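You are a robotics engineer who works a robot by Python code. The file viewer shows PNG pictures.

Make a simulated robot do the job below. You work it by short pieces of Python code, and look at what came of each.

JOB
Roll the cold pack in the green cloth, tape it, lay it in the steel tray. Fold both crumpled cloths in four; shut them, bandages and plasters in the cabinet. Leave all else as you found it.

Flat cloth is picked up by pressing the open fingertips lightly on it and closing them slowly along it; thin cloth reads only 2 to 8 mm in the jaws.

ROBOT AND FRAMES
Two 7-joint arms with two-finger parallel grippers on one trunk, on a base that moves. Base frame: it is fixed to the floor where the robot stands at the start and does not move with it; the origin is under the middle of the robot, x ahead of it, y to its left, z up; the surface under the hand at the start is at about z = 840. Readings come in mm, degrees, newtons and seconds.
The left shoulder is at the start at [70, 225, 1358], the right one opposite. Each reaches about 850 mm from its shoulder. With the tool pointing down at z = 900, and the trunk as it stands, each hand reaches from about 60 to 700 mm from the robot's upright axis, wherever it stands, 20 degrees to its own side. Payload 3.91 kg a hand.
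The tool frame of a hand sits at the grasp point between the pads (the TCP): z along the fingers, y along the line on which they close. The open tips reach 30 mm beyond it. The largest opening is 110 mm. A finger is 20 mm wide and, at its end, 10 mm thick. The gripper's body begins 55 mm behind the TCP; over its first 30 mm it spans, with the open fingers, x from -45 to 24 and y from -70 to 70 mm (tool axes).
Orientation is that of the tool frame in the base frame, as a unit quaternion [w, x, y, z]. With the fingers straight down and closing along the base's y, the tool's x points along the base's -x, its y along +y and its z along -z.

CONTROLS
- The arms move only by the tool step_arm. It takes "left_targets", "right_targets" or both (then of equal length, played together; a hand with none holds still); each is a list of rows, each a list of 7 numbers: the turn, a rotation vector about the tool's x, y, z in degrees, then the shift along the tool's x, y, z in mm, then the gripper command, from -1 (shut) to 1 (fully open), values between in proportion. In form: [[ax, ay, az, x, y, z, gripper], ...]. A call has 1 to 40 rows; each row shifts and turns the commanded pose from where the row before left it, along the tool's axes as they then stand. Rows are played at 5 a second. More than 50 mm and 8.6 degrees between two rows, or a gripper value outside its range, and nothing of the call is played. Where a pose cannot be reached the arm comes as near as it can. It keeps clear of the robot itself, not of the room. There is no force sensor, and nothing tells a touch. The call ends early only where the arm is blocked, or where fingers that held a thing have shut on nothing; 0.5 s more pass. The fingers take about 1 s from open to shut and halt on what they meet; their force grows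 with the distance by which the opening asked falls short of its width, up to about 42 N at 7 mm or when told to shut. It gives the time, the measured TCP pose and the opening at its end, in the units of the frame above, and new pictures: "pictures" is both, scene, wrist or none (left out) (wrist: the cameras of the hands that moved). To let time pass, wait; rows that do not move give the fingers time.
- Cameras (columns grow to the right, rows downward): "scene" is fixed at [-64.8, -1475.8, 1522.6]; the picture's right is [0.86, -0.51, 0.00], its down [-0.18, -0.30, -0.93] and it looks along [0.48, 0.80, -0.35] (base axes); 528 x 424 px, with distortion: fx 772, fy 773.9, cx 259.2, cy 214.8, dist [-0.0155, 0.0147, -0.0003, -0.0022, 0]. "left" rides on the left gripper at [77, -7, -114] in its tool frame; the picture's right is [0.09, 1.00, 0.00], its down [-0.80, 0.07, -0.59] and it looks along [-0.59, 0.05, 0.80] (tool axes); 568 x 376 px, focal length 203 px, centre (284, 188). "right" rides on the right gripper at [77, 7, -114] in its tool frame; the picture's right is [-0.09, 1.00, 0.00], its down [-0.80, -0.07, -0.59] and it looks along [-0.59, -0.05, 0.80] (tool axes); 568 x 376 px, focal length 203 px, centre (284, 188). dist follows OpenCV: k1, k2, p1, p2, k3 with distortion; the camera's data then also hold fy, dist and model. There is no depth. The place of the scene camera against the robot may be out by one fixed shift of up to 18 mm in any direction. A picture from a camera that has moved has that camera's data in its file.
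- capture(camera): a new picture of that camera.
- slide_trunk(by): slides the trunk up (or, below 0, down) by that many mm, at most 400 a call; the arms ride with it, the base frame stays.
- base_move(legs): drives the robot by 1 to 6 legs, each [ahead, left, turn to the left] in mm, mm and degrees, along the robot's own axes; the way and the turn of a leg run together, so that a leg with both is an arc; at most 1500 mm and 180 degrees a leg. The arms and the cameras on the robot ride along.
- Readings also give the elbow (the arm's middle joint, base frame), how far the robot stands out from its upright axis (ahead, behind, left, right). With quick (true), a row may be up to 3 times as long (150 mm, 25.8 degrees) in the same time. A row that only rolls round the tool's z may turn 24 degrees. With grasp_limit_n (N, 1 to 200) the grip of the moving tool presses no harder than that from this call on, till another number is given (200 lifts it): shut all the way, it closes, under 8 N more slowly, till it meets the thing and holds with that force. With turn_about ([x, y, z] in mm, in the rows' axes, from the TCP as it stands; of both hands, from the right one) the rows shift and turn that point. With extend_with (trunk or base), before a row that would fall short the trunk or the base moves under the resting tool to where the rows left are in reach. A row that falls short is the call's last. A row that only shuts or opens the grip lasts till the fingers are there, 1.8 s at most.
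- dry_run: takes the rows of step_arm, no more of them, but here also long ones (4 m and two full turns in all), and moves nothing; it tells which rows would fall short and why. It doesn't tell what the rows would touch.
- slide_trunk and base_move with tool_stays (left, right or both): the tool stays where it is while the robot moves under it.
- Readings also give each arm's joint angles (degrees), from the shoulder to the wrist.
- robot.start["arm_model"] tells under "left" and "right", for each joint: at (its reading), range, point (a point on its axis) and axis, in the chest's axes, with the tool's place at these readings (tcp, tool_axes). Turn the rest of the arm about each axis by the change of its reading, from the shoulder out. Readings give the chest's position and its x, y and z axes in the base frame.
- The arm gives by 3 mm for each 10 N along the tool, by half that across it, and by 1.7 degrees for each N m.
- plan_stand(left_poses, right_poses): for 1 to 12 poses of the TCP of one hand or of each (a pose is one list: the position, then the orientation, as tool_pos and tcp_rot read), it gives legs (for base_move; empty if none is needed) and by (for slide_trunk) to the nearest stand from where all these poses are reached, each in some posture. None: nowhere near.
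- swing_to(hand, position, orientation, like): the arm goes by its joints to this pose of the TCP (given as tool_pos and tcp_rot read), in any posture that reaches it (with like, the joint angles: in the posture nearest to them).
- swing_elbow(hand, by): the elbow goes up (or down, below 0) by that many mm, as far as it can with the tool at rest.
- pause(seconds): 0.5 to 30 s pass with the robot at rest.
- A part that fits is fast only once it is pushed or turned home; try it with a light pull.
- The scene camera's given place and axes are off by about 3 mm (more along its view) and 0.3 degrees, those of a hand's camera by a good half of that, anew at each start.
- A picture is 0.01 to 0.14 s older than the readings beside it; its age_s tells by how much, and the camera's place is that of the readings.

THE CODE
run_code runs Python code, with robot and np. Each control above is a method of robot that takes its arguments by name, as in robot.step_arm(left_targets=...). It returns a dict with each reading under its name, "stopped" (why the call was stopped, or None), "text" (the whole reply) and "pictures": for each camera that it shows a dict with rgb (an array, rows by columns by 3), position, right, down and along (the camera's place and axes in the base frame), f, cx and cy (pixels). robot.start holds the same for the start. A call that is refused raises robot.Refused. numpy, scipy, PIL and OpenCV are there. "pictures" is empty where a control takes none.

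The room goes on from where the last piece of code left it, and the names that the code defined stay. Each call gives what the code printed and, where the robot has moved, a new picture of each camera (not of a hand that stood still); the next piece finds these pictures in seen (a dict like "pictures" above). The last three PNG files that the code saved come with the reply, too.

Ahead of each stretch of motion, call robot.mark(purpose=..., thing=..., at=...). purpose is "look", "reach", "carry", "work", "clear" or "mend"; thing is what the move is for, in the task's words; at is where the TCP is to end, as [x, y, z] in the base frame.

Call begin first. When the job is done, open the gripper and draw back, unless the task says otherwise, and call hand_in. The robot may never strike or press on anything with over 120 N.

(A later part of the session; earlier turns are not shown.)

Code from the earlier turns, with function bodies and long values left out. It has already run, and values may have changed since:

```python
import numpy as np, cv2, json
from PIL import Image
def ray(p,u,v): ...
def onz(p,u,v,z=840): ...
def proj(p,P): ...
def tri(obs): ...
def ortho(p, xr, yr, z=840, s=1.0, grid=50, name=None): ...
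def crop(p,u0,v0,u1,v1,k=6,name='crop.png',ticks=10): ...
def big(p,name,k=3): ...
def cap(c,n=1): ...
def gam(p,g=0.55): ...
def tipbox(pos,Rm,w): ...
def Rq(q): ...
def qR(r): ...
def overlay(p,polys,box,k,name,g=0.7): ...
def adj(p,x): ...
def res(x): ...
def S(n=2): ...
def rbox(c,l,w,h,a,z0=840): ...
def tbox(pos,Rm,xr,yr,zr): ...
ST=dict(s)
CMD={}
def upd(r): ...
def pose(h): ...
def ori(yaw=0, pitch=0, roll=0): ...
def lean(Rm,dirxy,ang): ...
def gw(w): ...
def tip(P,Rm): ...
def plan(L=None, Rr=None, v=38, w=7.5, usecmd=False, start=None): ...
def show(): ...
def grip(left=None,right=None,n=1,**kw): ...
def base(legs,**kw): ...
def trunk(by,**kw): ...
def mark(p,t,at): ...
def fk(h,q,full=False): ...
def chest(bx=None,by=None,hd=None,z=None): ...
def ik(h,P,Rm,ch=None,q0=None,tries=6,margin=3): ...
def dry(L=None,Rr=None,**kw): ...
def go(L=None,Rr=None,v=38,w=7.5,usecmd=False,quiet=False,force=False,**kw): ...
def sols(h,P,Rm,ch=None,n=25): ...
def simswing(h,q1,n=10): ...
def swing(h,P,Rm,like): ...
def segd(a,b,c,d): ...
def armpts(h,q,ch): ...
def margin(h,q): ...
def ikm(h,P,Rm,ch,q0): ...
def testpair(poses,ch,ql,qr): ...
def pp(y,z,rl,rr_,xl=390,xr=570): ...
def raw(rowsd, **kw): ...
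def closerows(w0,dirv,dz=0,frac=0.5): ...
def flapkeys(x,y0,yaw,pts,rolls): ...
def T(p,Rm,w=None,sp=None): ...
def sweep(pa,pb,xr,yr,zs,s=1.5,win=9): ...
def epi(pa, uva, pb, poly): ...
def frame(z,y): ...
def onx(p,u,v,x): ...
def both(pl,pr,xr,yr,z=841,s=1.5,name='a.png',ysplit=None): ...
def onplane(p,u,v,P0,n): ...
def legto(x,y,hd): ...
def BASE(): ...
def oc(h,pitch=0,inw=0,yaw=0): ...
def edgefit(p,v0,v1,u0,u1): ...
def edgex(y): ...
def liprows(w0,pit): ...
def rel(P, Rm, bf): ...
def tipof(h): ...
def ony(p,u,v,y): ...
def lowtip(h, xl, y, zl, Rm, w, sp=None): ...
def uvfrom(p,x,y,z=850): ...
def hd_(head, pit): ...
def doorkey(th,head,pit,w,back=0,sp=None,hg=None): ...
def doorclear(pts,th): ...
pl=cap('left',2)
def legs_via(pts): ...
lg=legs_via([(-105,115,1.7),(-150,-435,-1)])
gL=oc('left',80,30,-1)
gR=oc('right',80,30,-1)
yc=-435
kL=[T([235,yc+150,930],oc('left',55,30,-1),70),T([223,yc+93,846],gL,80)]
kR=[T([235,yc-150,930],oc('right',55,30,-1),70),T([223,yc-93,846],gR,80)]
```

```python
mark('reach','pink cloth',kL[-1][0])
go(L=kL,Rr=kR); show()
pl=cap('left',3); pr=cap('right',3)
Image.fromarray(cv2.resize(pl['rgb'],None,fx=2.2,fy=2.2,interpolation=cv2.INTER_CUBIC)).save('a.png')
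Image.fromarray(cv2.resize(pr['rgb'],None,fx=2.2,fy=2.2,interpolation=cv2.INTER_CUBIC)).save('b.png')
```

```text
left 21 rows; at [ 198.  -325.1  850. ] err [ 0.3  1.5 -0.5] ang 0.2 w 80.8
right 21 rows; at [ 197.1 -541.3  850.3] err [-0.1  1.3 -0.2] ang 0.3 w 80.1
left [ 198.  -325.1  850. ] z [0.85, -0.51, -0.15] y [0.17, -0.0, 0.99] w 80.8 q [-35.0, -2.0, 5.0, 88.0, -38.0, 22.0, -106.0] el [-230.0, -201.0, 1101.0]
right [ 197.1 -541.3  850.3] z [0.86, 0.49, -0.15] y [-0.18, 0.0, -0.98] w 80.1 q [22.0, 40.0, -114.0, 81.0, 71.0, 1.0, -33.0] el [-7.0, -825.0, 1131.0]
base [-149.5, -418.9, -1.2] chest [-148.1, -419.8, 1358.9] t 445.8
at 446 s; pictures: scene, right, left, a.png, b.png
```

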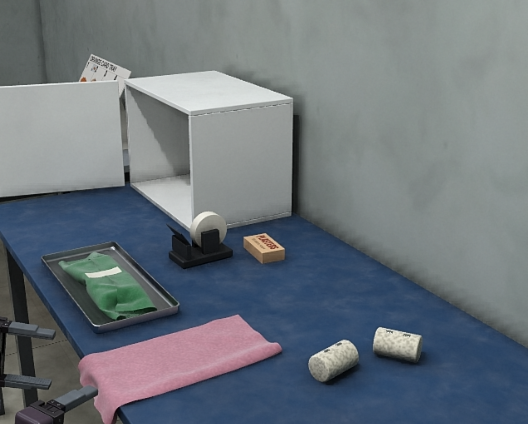

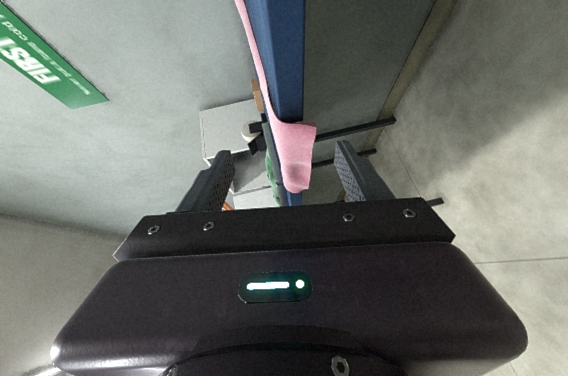

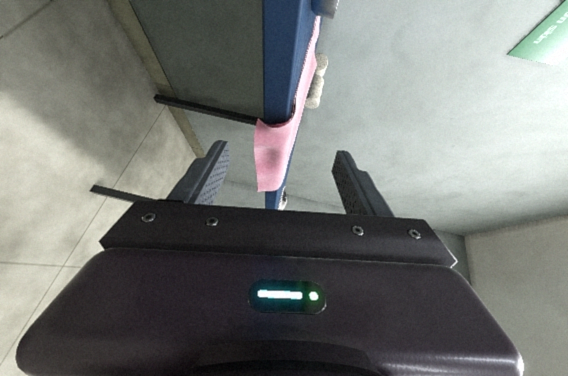

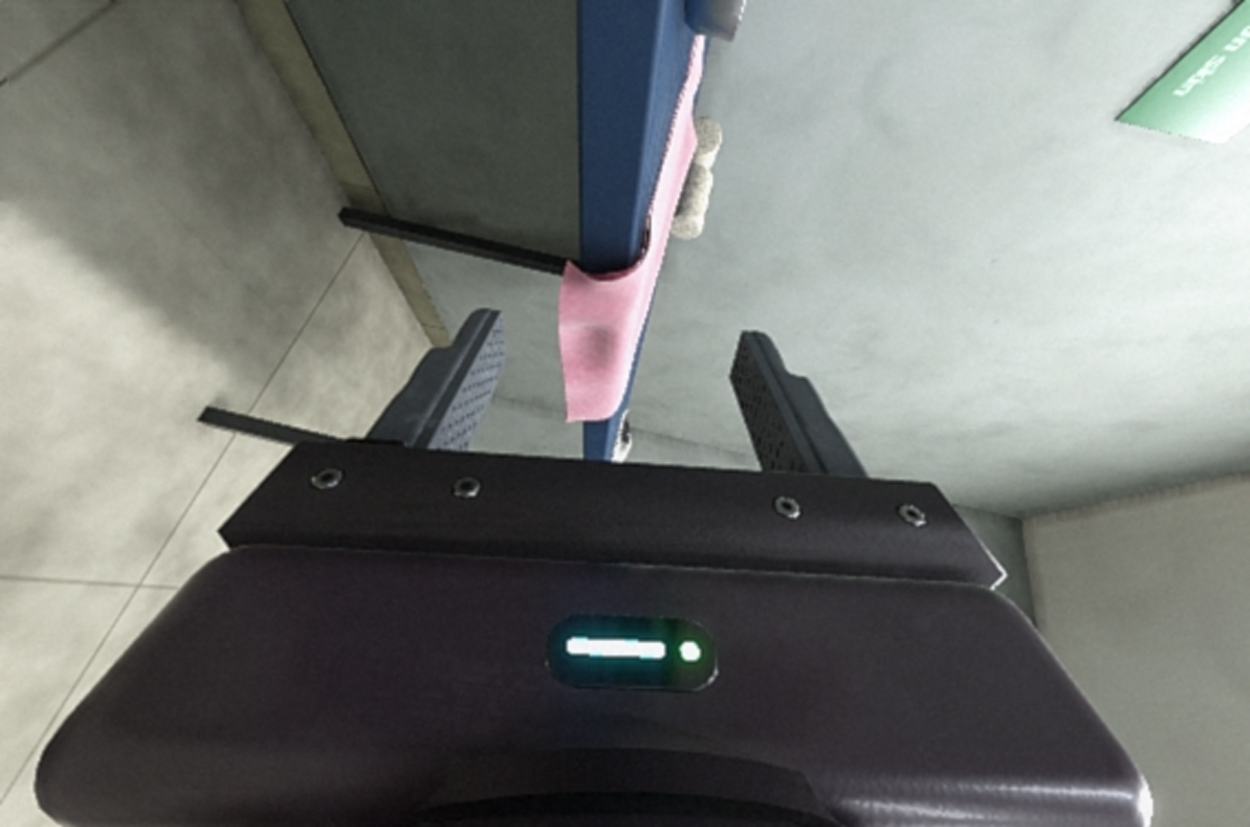

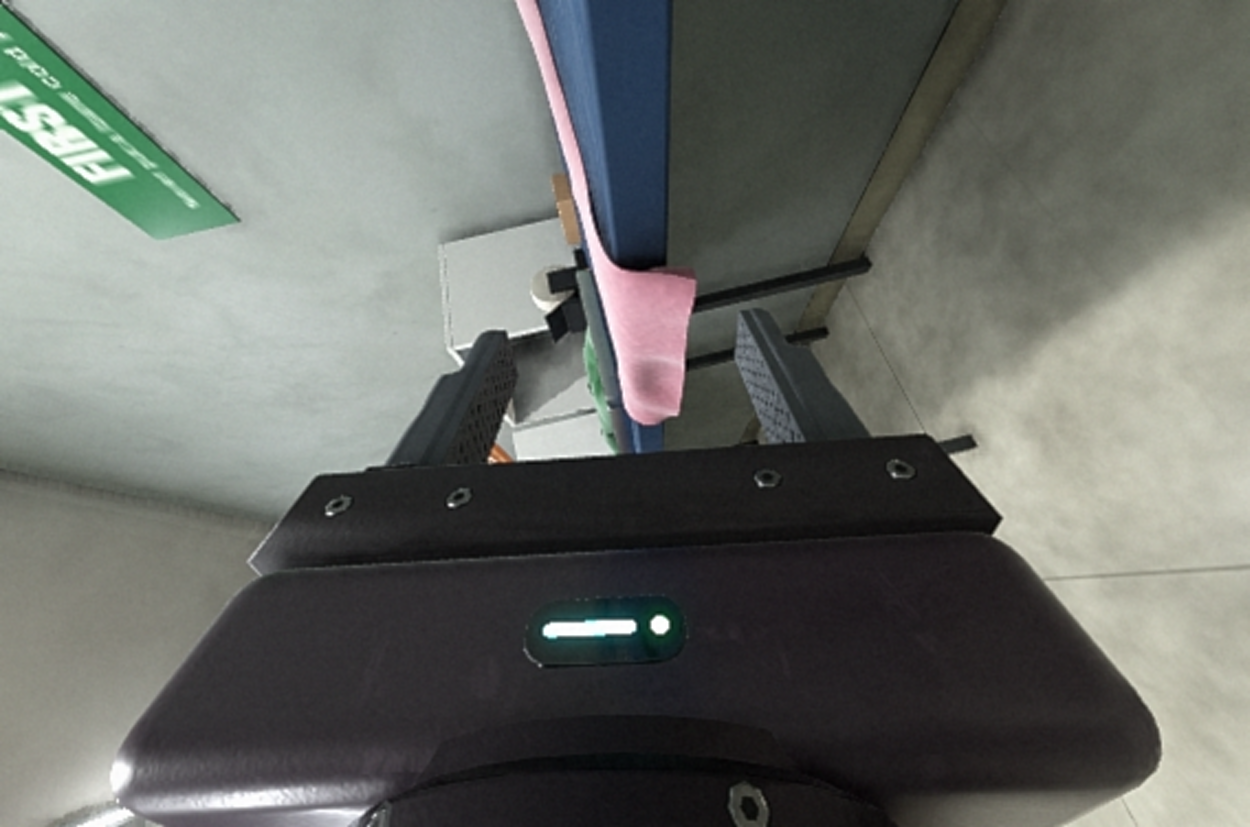

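```python
crop(pl,235,95,315,205,9,'a.png'); crop(pr,255,100,335,210,9,'b.png')
print(tri([(pl,258,118.5),(pr,308.3,188)])); print(tri([(pl,258,191),(pr,315.6,123)]))
# table edge lines seen from both cameras
def plane(p,a,b):
    o,d1=ray(p,*a); _,d2=ray(p,*b); n=np.cross(d1,d2); return n/np.linalg.norm(n),o
print('lower edge', [onz(pl,u,v,817) for u,v in [(263,10),(264,110)]],[onz(pr,u,v,817) for u,v in [(305,10),(302.5,110)]])
ps=S(3); print(onz(ps,238,315,843),onz(ps,281.5,349,843))
```

```text
(array([ 266.3, -353.2,  811. ]), [array([-0.6,  0. ]), array([-0.3, -0. ])])
(array([ 257.3, -516.5,  808.6]), [array([ 1.3, -0.1]), array([2.3, 0.1])])
lower edge [array([ 271.3, -268.6,  817. ]), array([ 268.3, -342.5,  817. ])] [array([ 275.5, -596.2,  817. ]), array([ 280.5, -512.8,  817. ])]
[ 566.3 -363.7  843. ] [ 569.2 -509.3  843. ]
at 446 s; pictures: a.png, b.png
```

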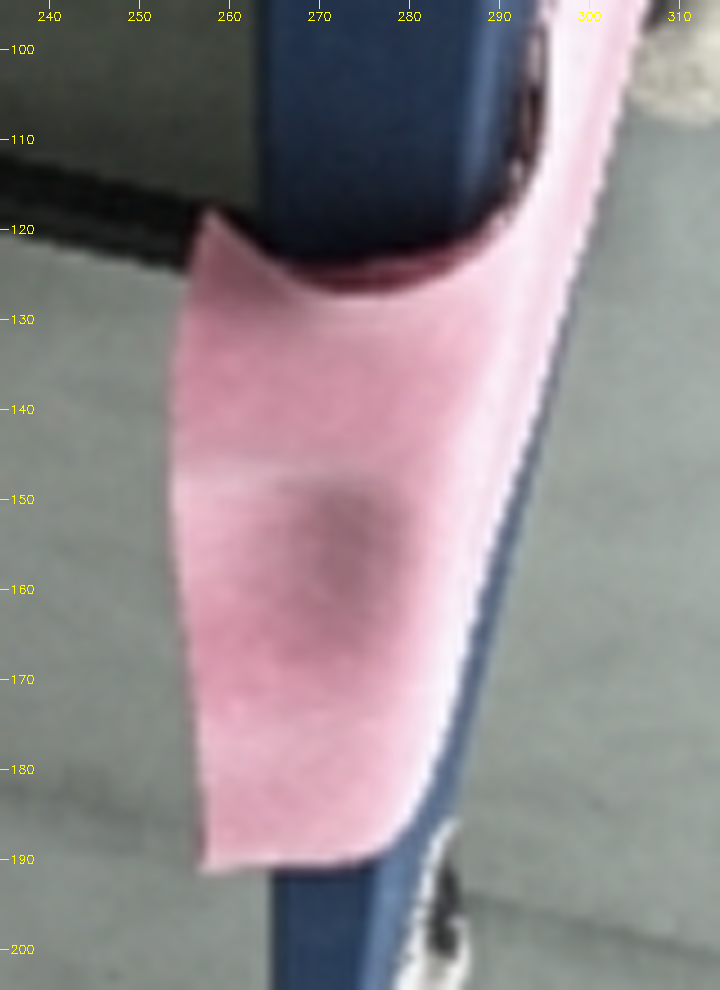

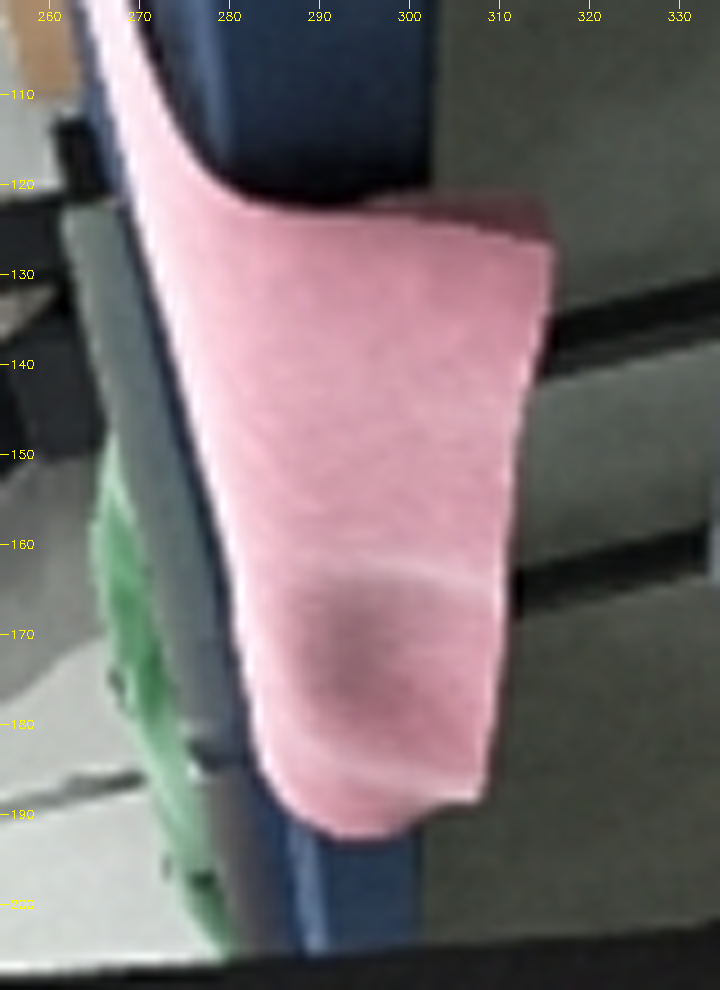

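```python
print(onx(pl,253.5,147,260),onx(pr,311,150,260))
def scoopkeys(h,xf,y,Rm,z0=798.5,out=20):
    s=1 if h=='left' else -1
    return [lowtip(h,xf-38,y+s*out,z0,Rm,88),lowtip(h,xf+12,y,z0,Rm,88,22),lowtip(h,xf+8,y,809.5,Rm,88,12),lowtip(h,xf-8.5,y,813,Rm,88,12),lowtip(h,xf-9,y,820,Rm,88,10)]
kL=scoopkeys('left',272,-370,gL); kR=scoopkeys('right',270.3,-499.5,gR)
mark('reach','pink cloth',kL[-1][0])
go(L=kL,Rr=kR,usecmd=True)
LIFT=[((-4,0,0),82),((-5,0,0),74),((-3,0,0),66),((0,0,0),58),((3,0,0),50),((4,0,0),44),((2,0,0),44),((0,0,0),44)]
LIFT=[(np.array(d,float),w) for d,w in LIFT]
raw({'left':LIFT,'right':LIFT})
pl=cap('left',2); pr=cap('right',2)
crop(pl,200,80,380,230,6,'a.png'); crop(pr,190,80,370,230,6,'b.png')
```

```text
[ 260.  -393.1  806.2] [ 260.  -471.8  812.5]
left 9 rows; at [ 245.2 -352.8  867.8] err [-0.1  1.9 -0. ] ang 0.2 w 87.8
right 9 rows; at [ 243.1 -513.4  868. ] err [0.  0.8 0.2] ang 0.3 w 88.2
None [('left', array([ 242.7, -352.5,  867.4]), 43.8), ('right', array([ 239.5, -513.8,  867.2]), 44.1)]
at 451 s; pictures: scene, right, left, a.png, b.png
```

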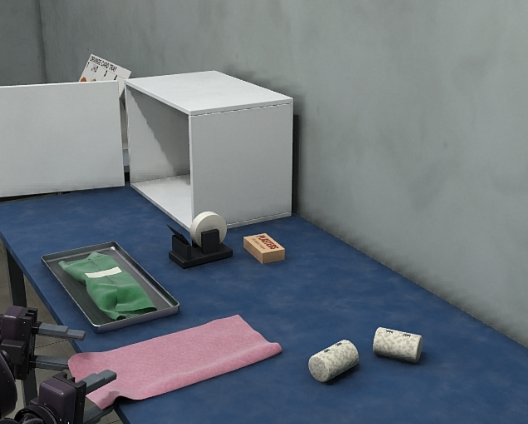

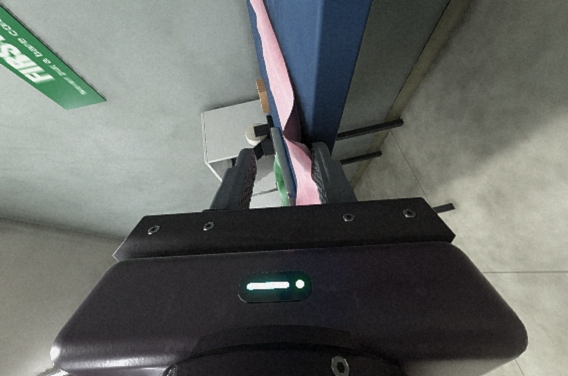

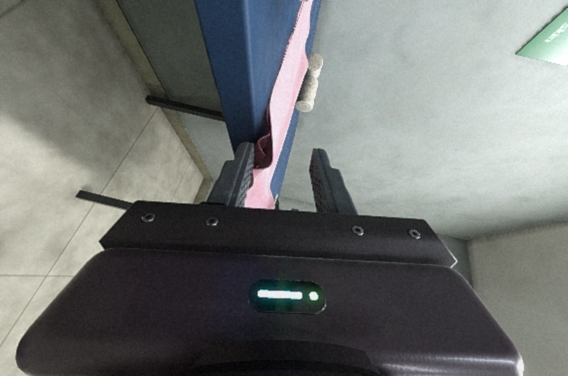

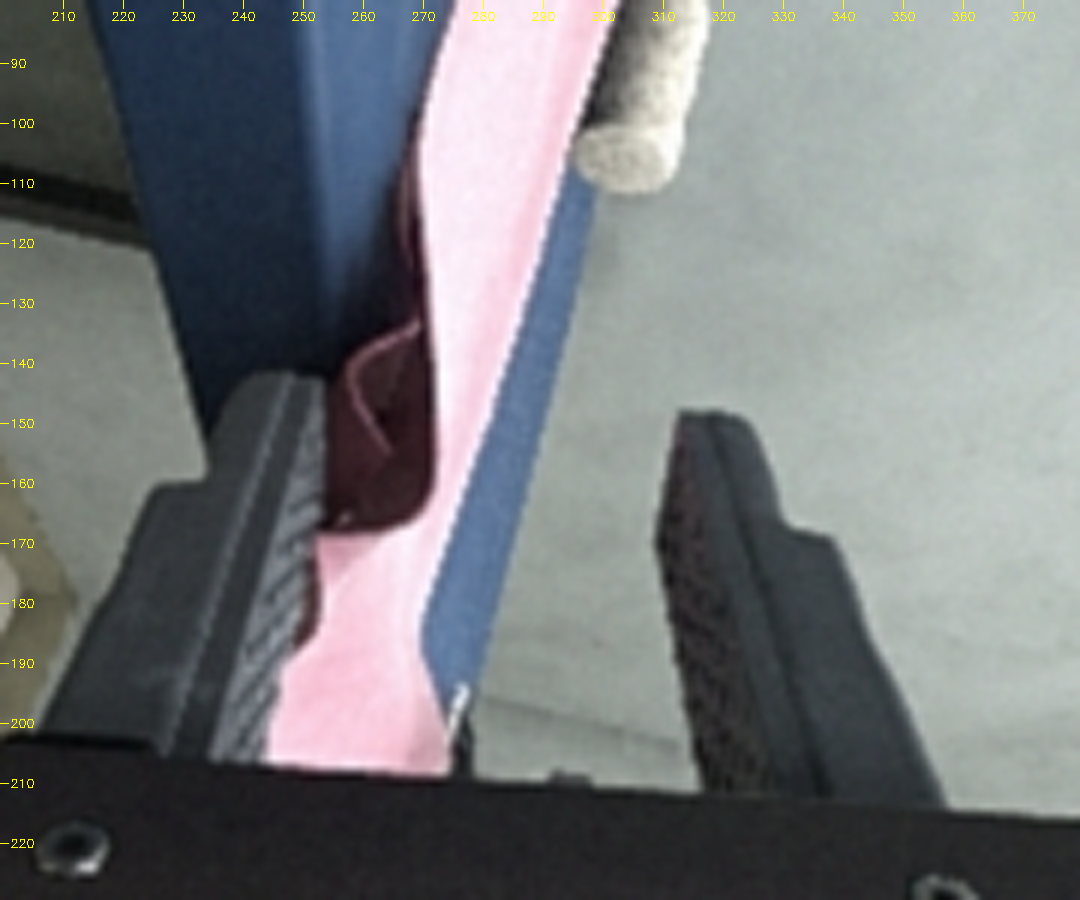

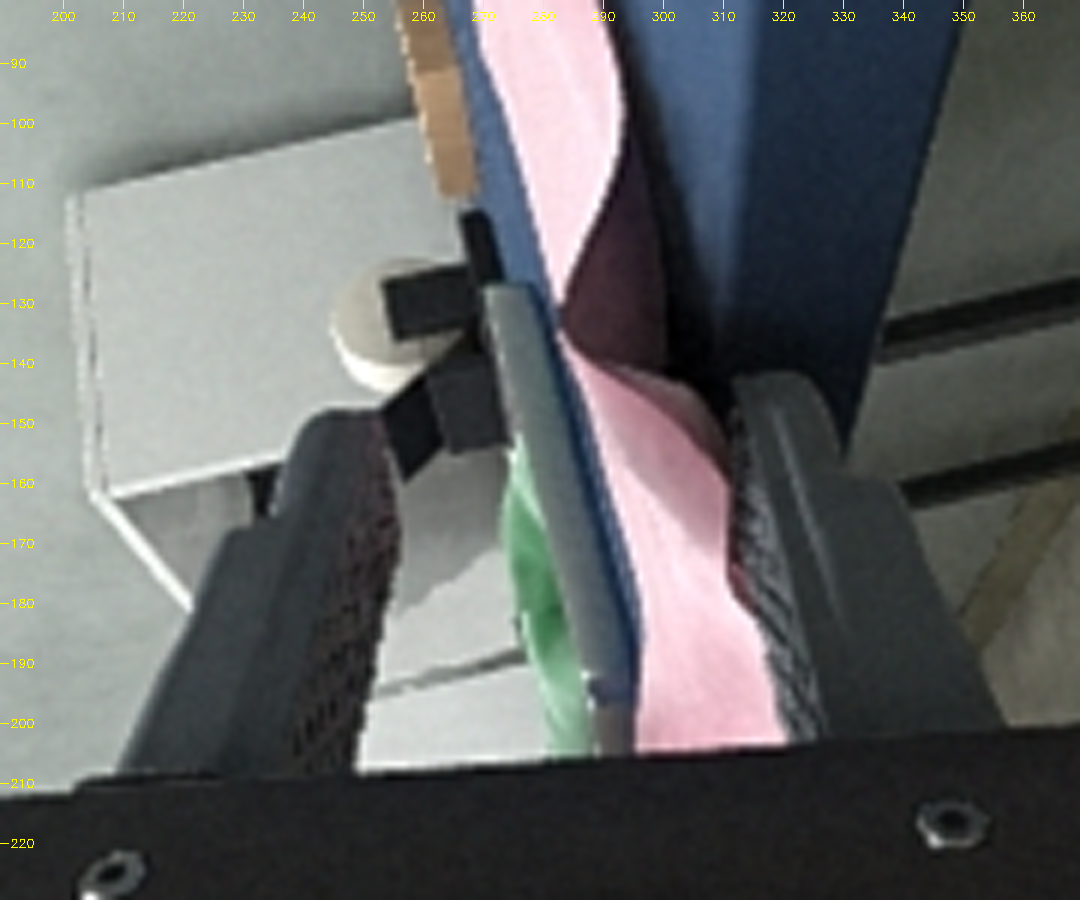

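```python
def fingerpts(h,lower=True):
    p,q=pose(h); w=ST[h+'_grip_width']; c=q.apply([0,1,0]); sg=1 if c[2]>0 else -1
    sg=-sg if lower else sg
    return np.array([p+q.apply([a,sg*w/2,d]) for a,d in [(10,0),(10,10),(10,20),(10,30),(-10,30),(-10,20),(-10,10),(-10,0)]])
def drawf(p,h):
    q=dict(p); q['rgb']=p['rgb'].copy()
    for uv in proj(p,fingerpts(h)): q['rgb'][int(round(uv[1])),int(round(uv[0]))]=[0,255,0]
    return q
print(fingerpts('left').round()); print(fingerpts('right').round())
for uv in [(272,130),(272,160),(268,167),(253,168.5),(269,133),(258,141),(264,155)]: print('L',uv,ony(pl,*uv,-353))
for uv in [(293,100),(283,133),(290,141),(303,143),(310,157),(311,170),(300,135)]: print('R',uv,ony(pr,*uv,-516))
crop(drawf(pl,'left'),215,110,305,220,9,'a.png'); crop(drawf(pr,'right'),265,100,355,215,9,'b.png')
ps=S(4); crop(ps,50,320,170,424,9,'c.png')
```

```text
[[ 244. -344.  845.]
 [ 252. -349.  843.]
 [ 261. -354.  842.]
 [ 269. -359.  840.]
 [ 259. -376.  842.]
 [ 251. -371.  844.]
 [ 242. -366.  845.]
 [ 234. -361.  847.]]
[[ 240. -523.  845.]
 [ 249. -518.  843.]
 [ 258. -513.  842.]
 [ 266. -508.  840.]
 [ 257. -490.  842.]
 [ 248. -495.  843.]
 [ 239. -500.  845.]
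 [ 231. -505.  846.]]
L (272, 130) [ 280.4 -353.   849.5]
L (272, 160) [ 255.1 -353.   855.8]
L (268, 167) [ 249.  -353.   854.5]
L (253, 168.5) [ 245.2 -353.   844.9]
L (269, 133) [ 277.1 -353.   848. ]
L (258, 141) [ 268.  -353.   842.1]
L (264, 155) [ 257.6 -353.   849.4]
R (293, 100) [ 306.1 -516.   846.5]
R (283, 133) [ 275.8 -516.   861.4]
R (290, 141) [ 267.3 -516.   858.1]
R (303, 143) [ 263.  -516.   849.5]
R (310, 157) [ 250.3 -516.   847.8]
R (311, 170) [ 240.2 -516.   849.9]
R (300, 135) [ 270.5 -516.   849.8]
at 451 s; pictures: a.png, b.png, c.png
```

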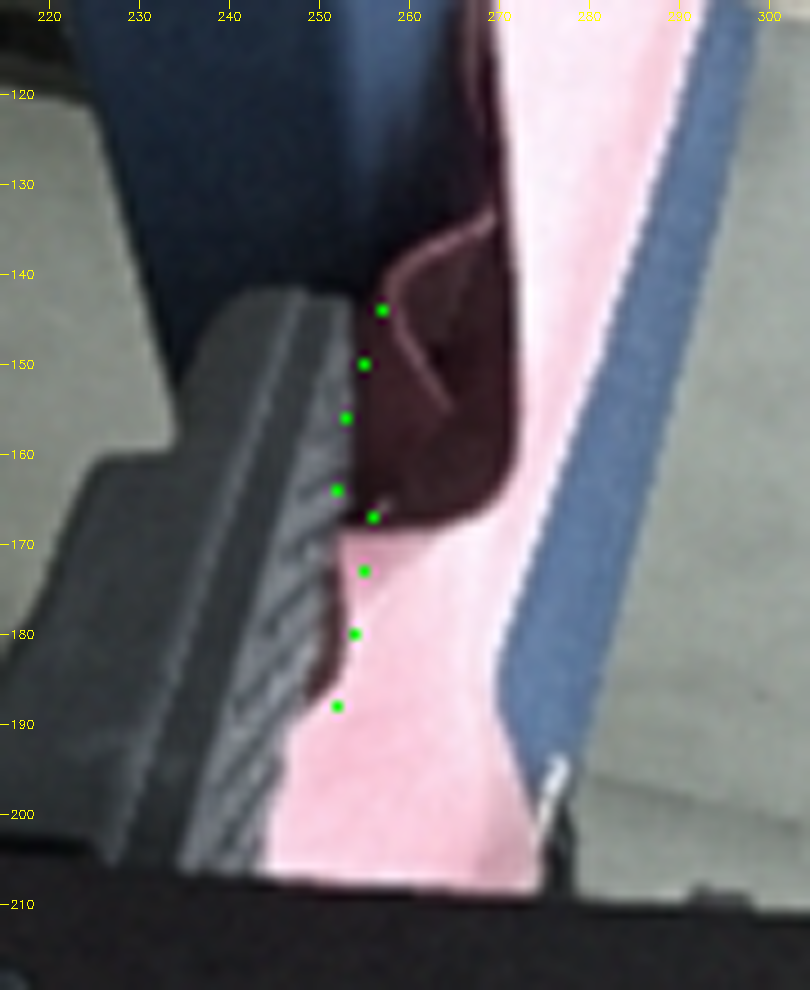

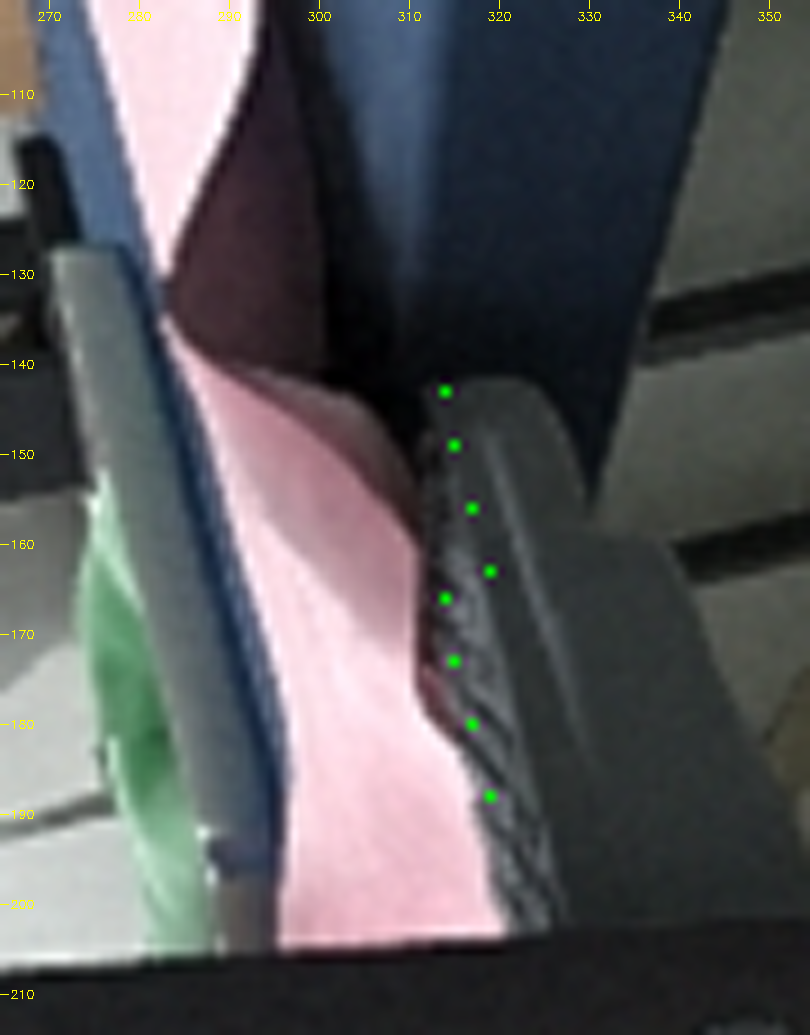

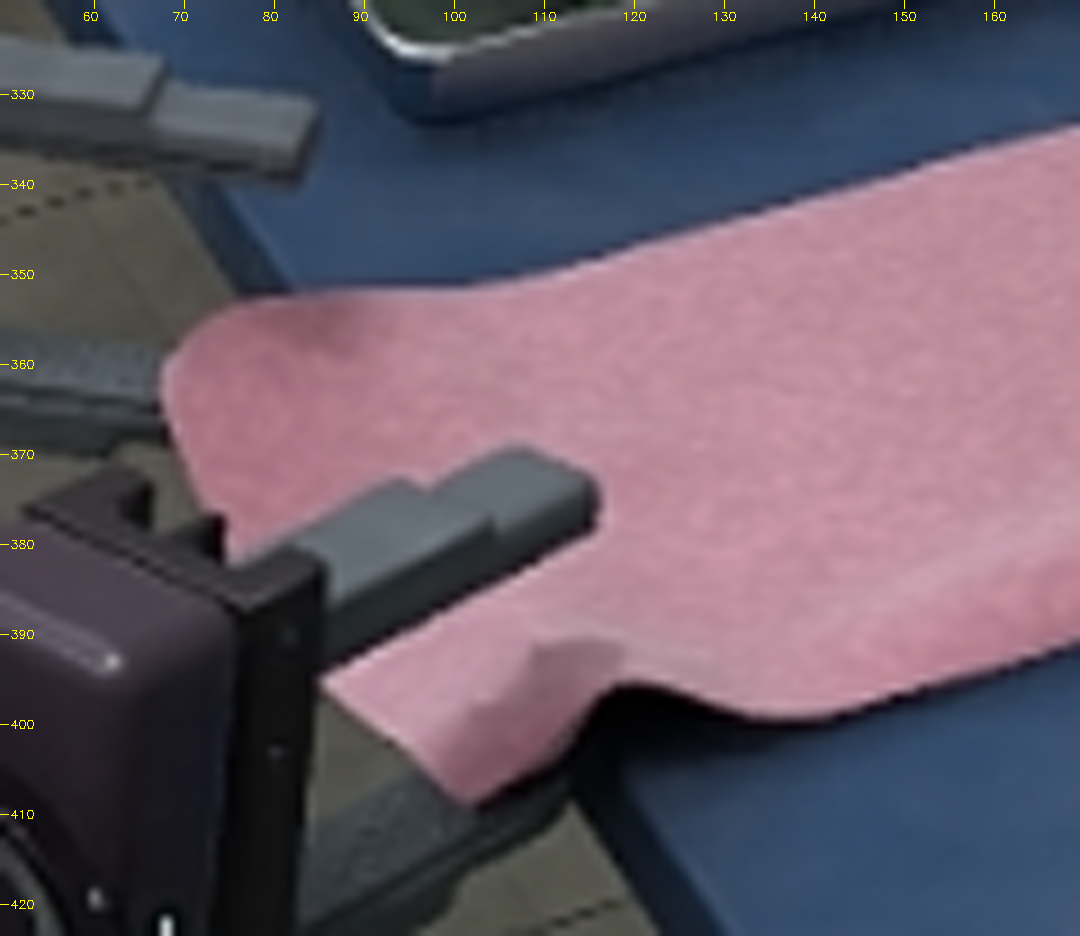

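```python
CL=[(np.array([-1.2,0,-2.0]),w) for w in (37,30,23,16)]+[(np.array([0,0,-2.0]),9),(np.array([0,0,-1.]),0)]+[(np.zeros(3),0)]*3
raw({'left':CL,'right':CL},grasp_limit_n=25)
pl=cap('left',2); pr=cap('right',2)
crop(pl,215,100,345,220,8,'a.png'); crop(pr,225,100,355,220,8,'b.png')
ps=S(4); crop(ps,40,320,170,424,9,'c.png'); print(tipof('left'),tipof('right'))
```

```text
None [('left', array([ 237.9, -352.5,  856.1]), 1.8), ('right', array([ 235.5, -513.6,  856.2]), 2.1)]
[ 263.2 -368.   851.5] [ 261.3 -499.   851.7]
at 454 s; pictures: scene, right, left, a.png, b.png, c.png
```

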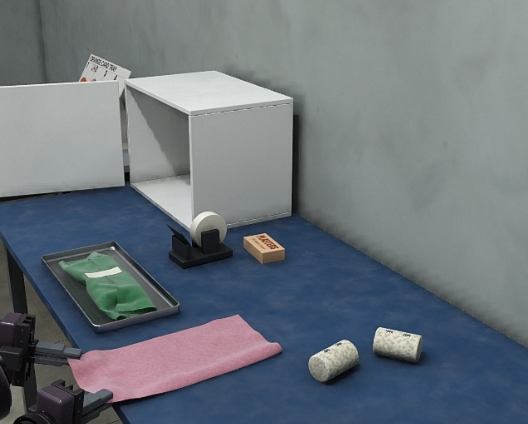

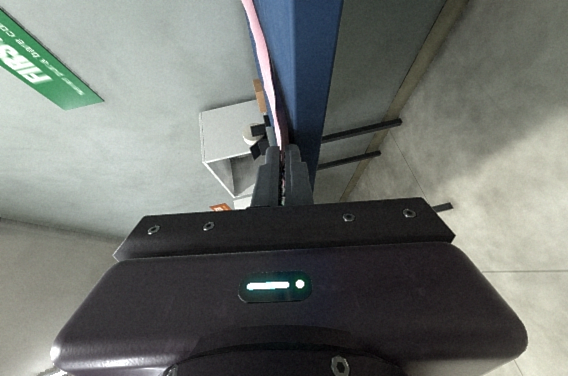

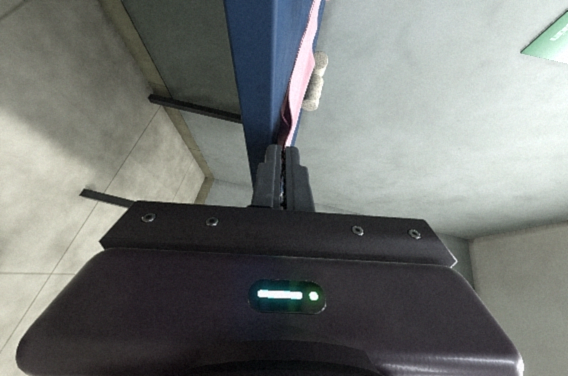

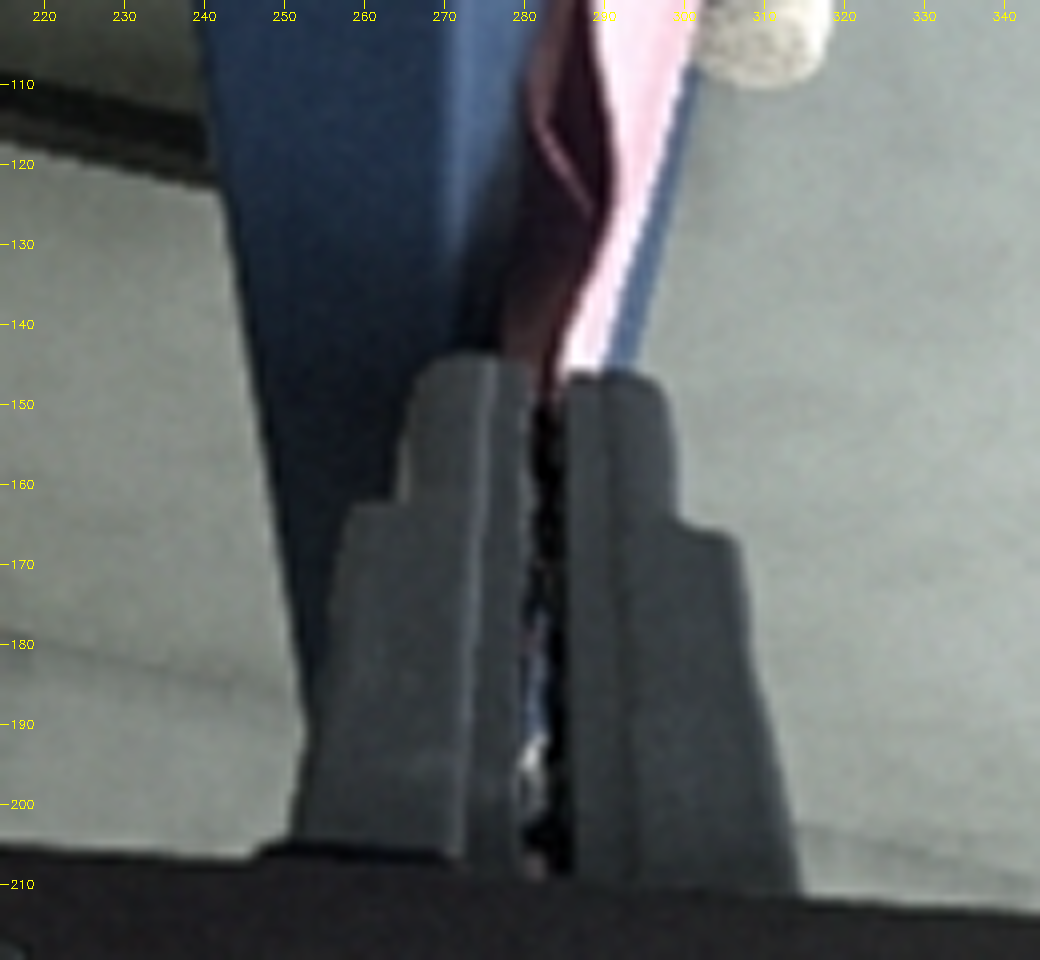

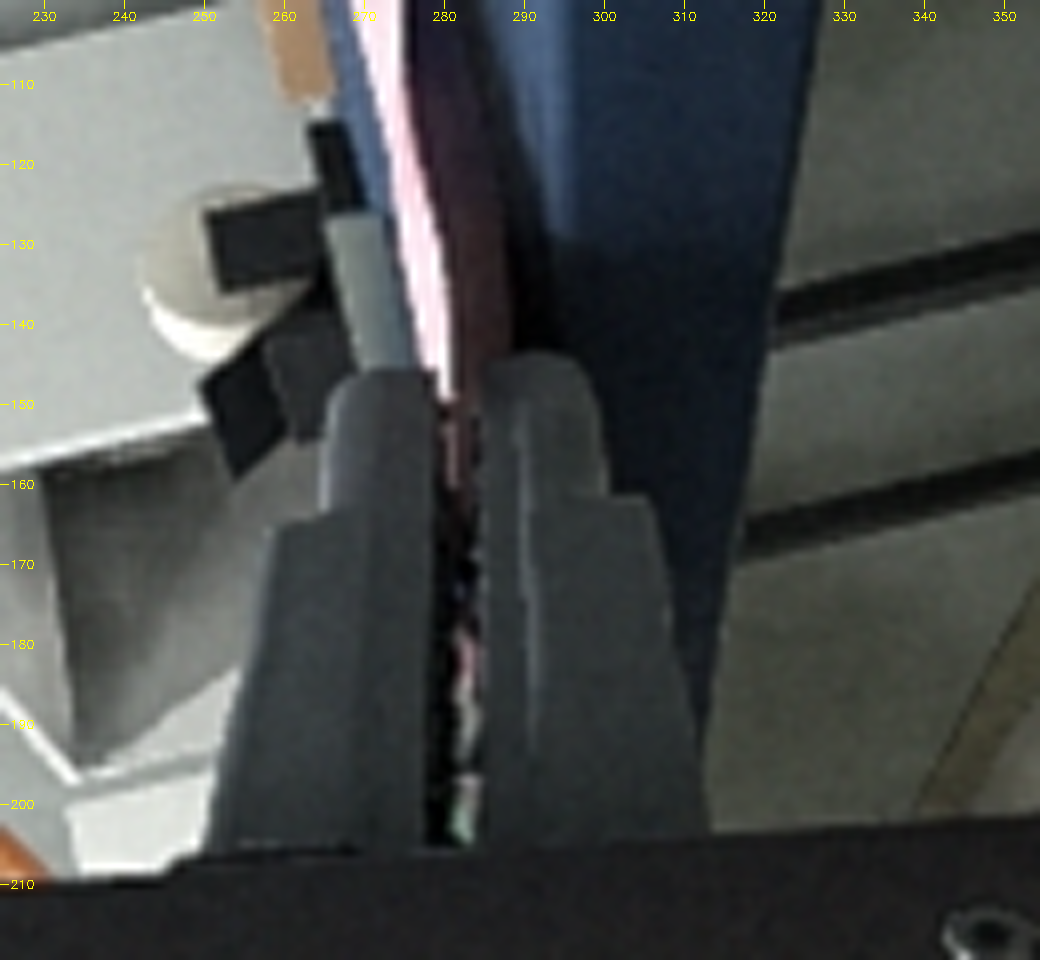

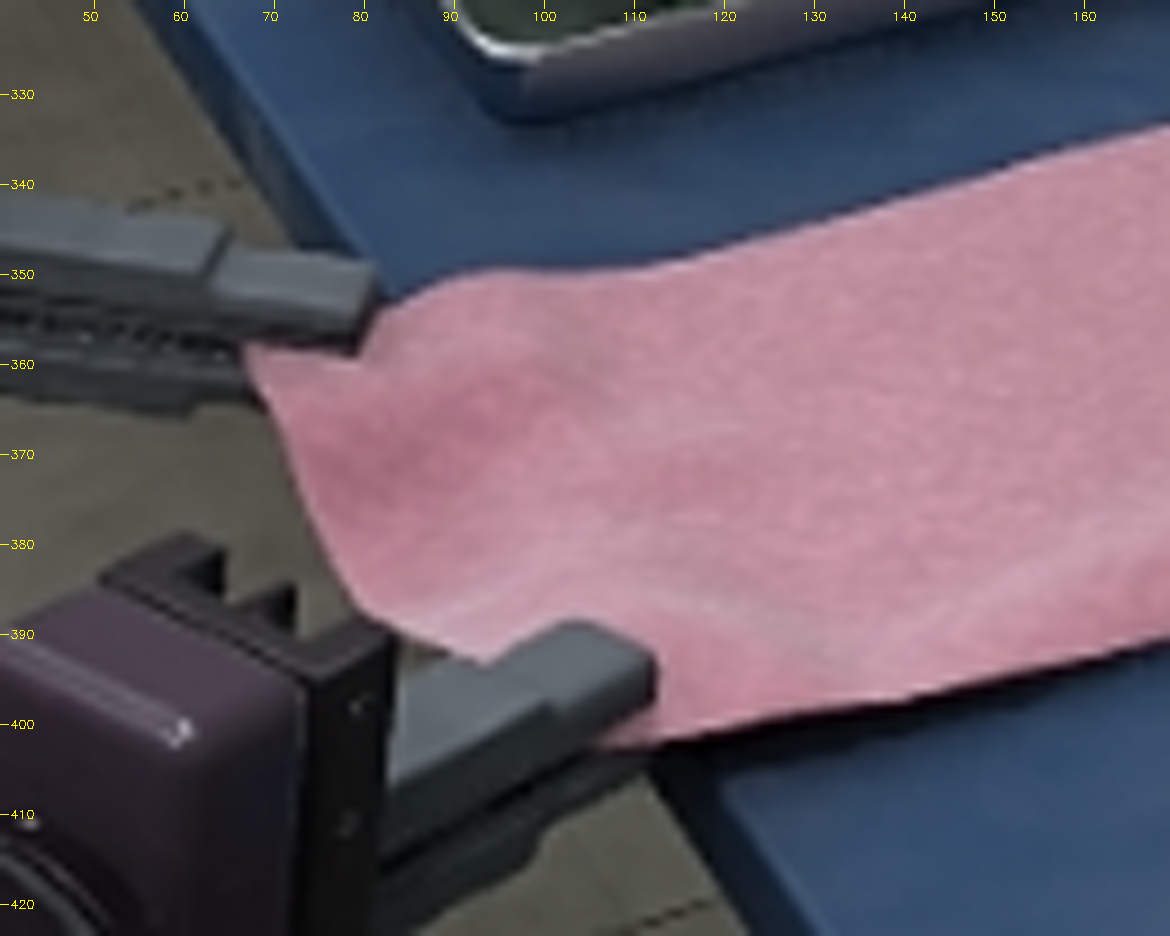

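```python
yl,yr=-369.5,-500
def pair(x,z,pit,w=None,sp=None,inw=30,dy=0,yl_=None,yr_=None,yaw=-1,dx=0):
    a=yl if yl_ is None else yl_; b=yr if yr_ is None else yr_
    return T([x+1+dx,a+dy,z],oc('left',pit,inw,yaw),w,sp),T([x-1-dx,b-dy,z],oc('right',pit,inw,yaw),w,sp)
ks=[pair(228,890,65,0,25),pair(183,992,32,0,30)]
mark('work','pink cloth',ks[-1][0][0])
go(L=[k[0] for k in ks],Rr=[k[1] for k in ks],usecmd=True)
pl=cap('left',3); pr=cap('right',3); ps=S(4)
Image.fromarray(cv2.resize(pl['rgb'],None,fx=2.2,fy=2.2,interpolation=cv2.INTER_CUBIC)).save('a.png')
Image.fromarray(cv2.resize(pr['rgb'],None,fx=2.2,fy=2.2,interpolation=cv2.INTER_CUBIC)).save('b.png')
both(pl,pr,(240,500),(-600,-280),843,3,'c.png')
```

```text
left 8 rows; at [ 170.8 -351.9 1013.6] err [ 0.3  2.4 -0.4] ang 0.2 w 1.8
right 8 rows; at [ 168.  -514.6 1013.9] err [ 0.   0.2 -0.1] ang 0.5 w 2.4
at 456 s; pictures: scene, right, left, a.png, b.png, c.png
```

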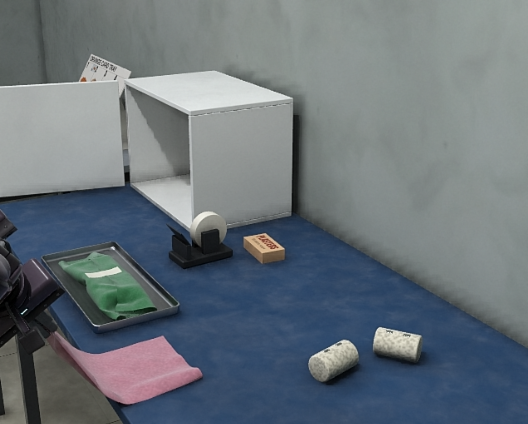

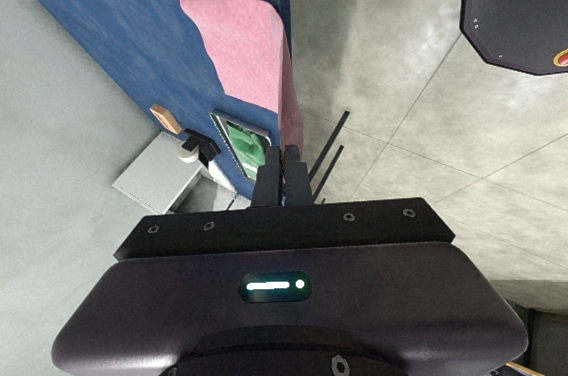

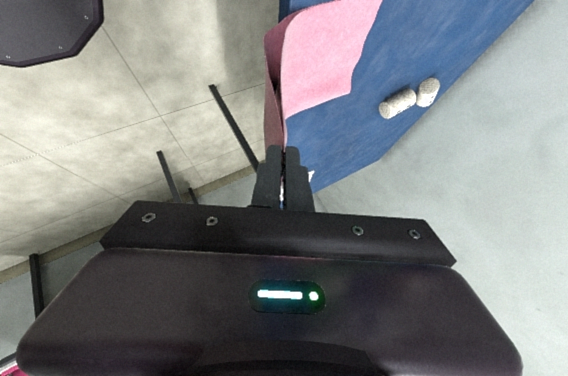

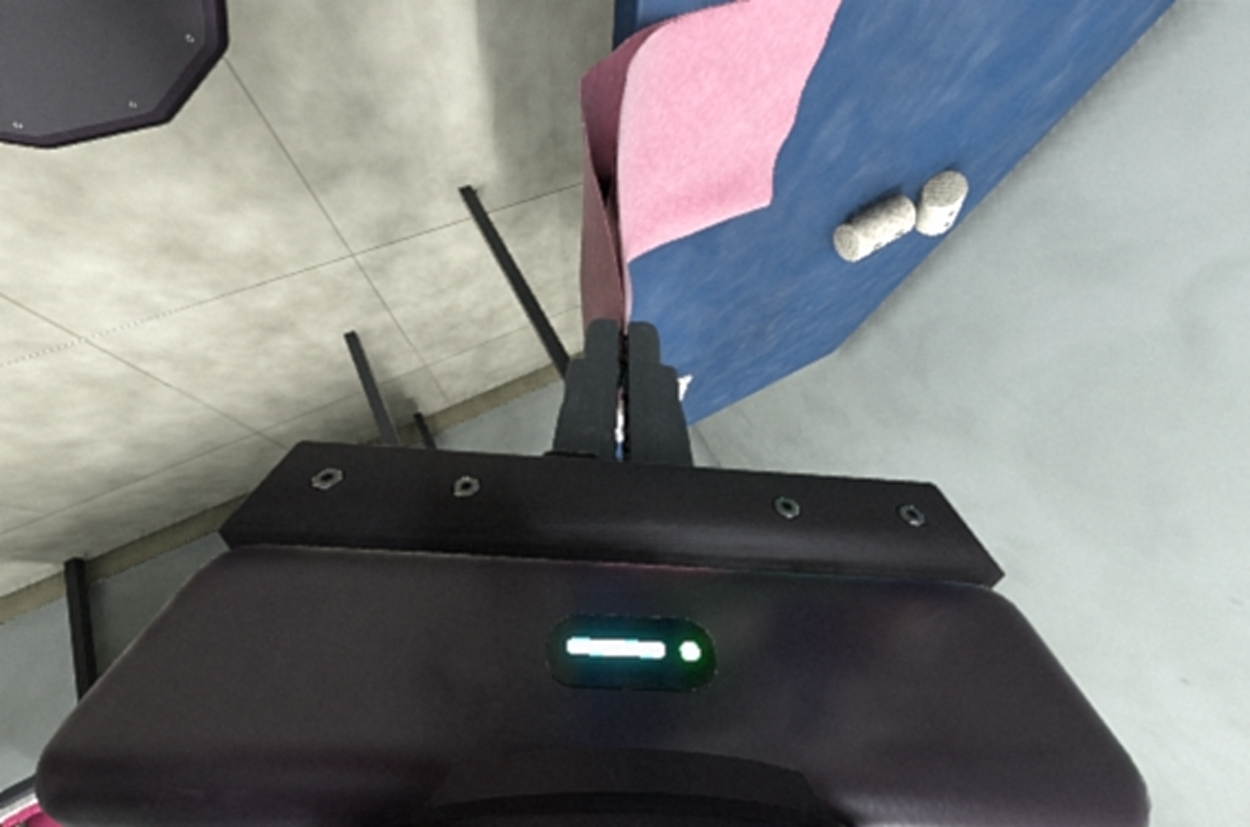

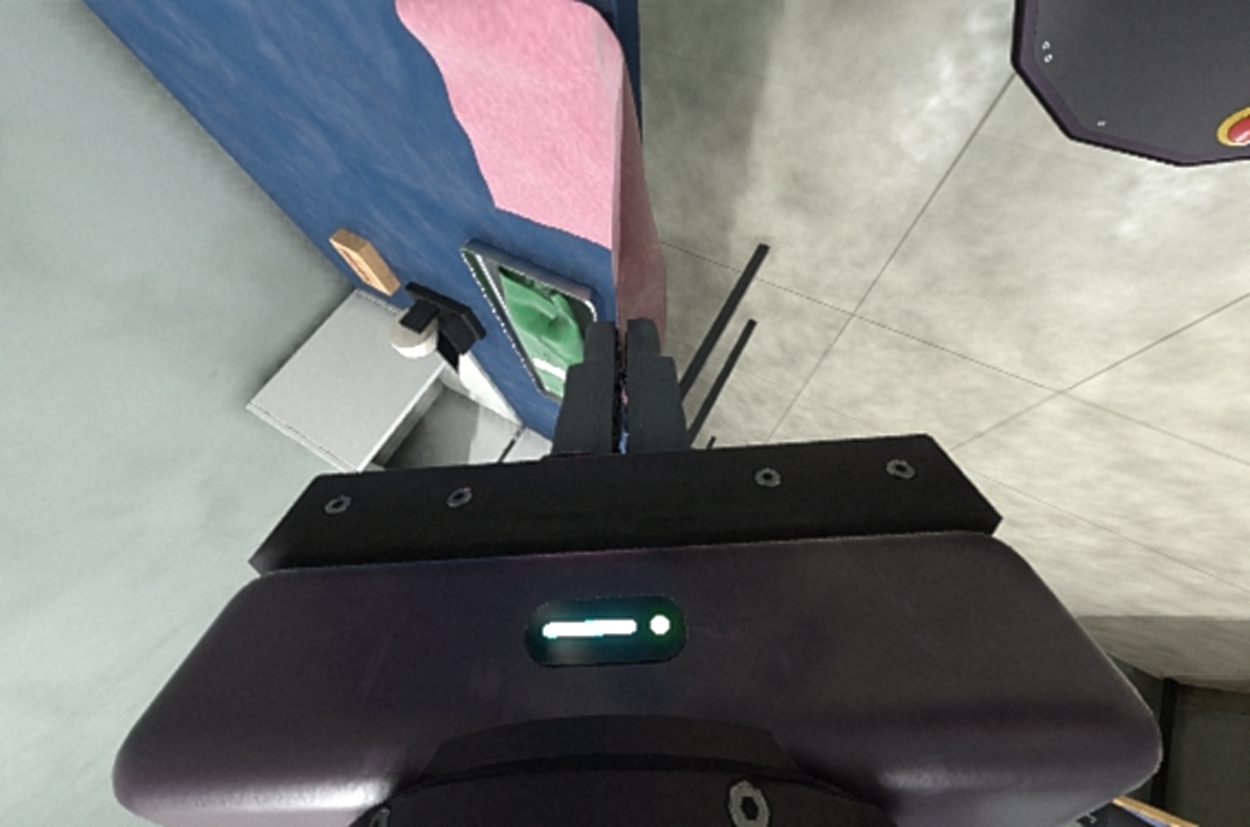

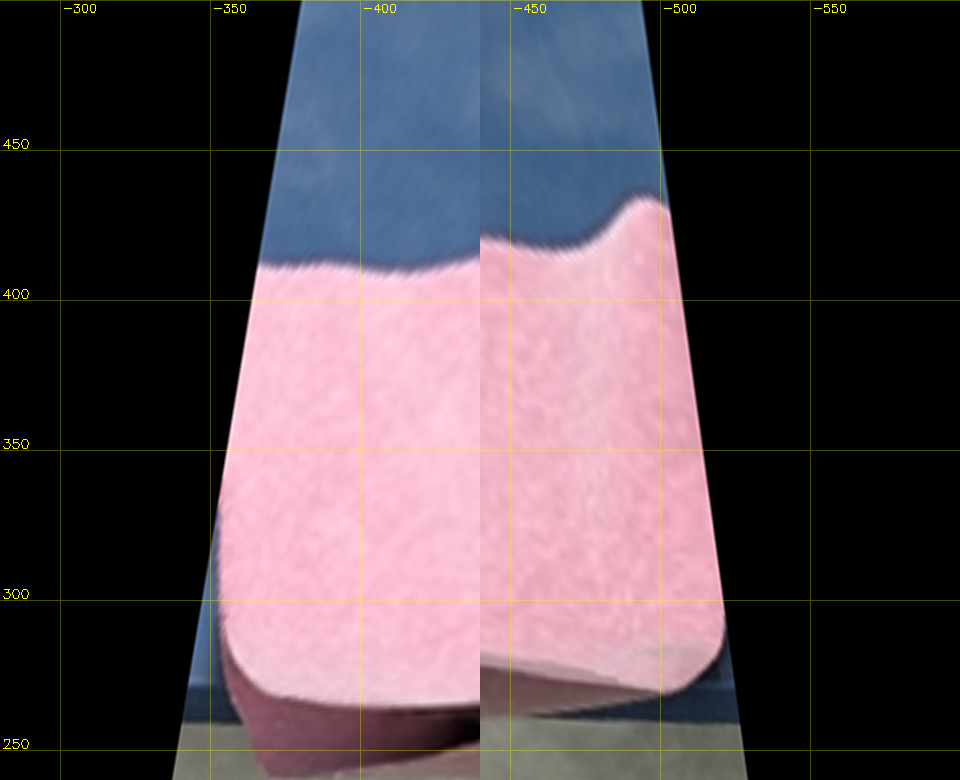

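```python
crop(gam(pl,0.7) if False else pl,245,0,325,170,7,'a.png'); crop(ps,20,300,220,424,6,'b.png')
for uv in [(164,335.5),(202,374),(199,369),(190,366),(176,350)]: print(uv,onz(ps,*uv,843))
print(tri([(pl,350,93.5),(ps,202,375)]),tri([(pr,225,94),(ps,164,335.5)]))
print(onz(pl,350,93.5,843),onz(pr,225,94,843))
for v in (15,25,35,60,85,110,135): pass
print([ony(pl,*uv,-353).round() for uv in [(300,10),(280,22),(264.5,35),(267,60),(273,85),(281,125)]])
print([ony(pl,*uv,-353).round() for uv in [(300,10),(287,25),(282,50),(280,85),(283,125)]])
```

```text
(164, 335.5) [ 416.8 -360.8  843. ]
(202, 374) [ 417.1 -507.3  843. ]
(199, 369) [ 419.8 -491.4  843. ]
(190, 366) [ 411.3 -475.4  843. ]
(176, 350) [ 413.5 -417.   843. ]
(array([ 417.3, -511.7,  847.5]), [array([-2.1, -0.2]), array([ 1.3, -2.2])]) (array([ 420.1, -353.3,  840.8]), [array([ 0.6, -1. ]), array([-0. , -1.2])])
[ 429.9 -521.   843. ] [ 420.2 -352.7  843. ]
[array([ 285., -353.,  845.]), array([ 254., -353.,  855.]), array([ 230., -353.,  868.]), array([ 216., -353.,  901.]), array([ 206., -353.,  931.]), array([ 191., -353.,  972.])]
[array([ 285., -353.,  845.]), array([ 259., -353.,  862.]), array([ 235., -353.,  894.]), array([ 211., -353.,  934.]), array([ 193., -353.,  972.])]
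at 456 s; pictures: a.png, b.png
```

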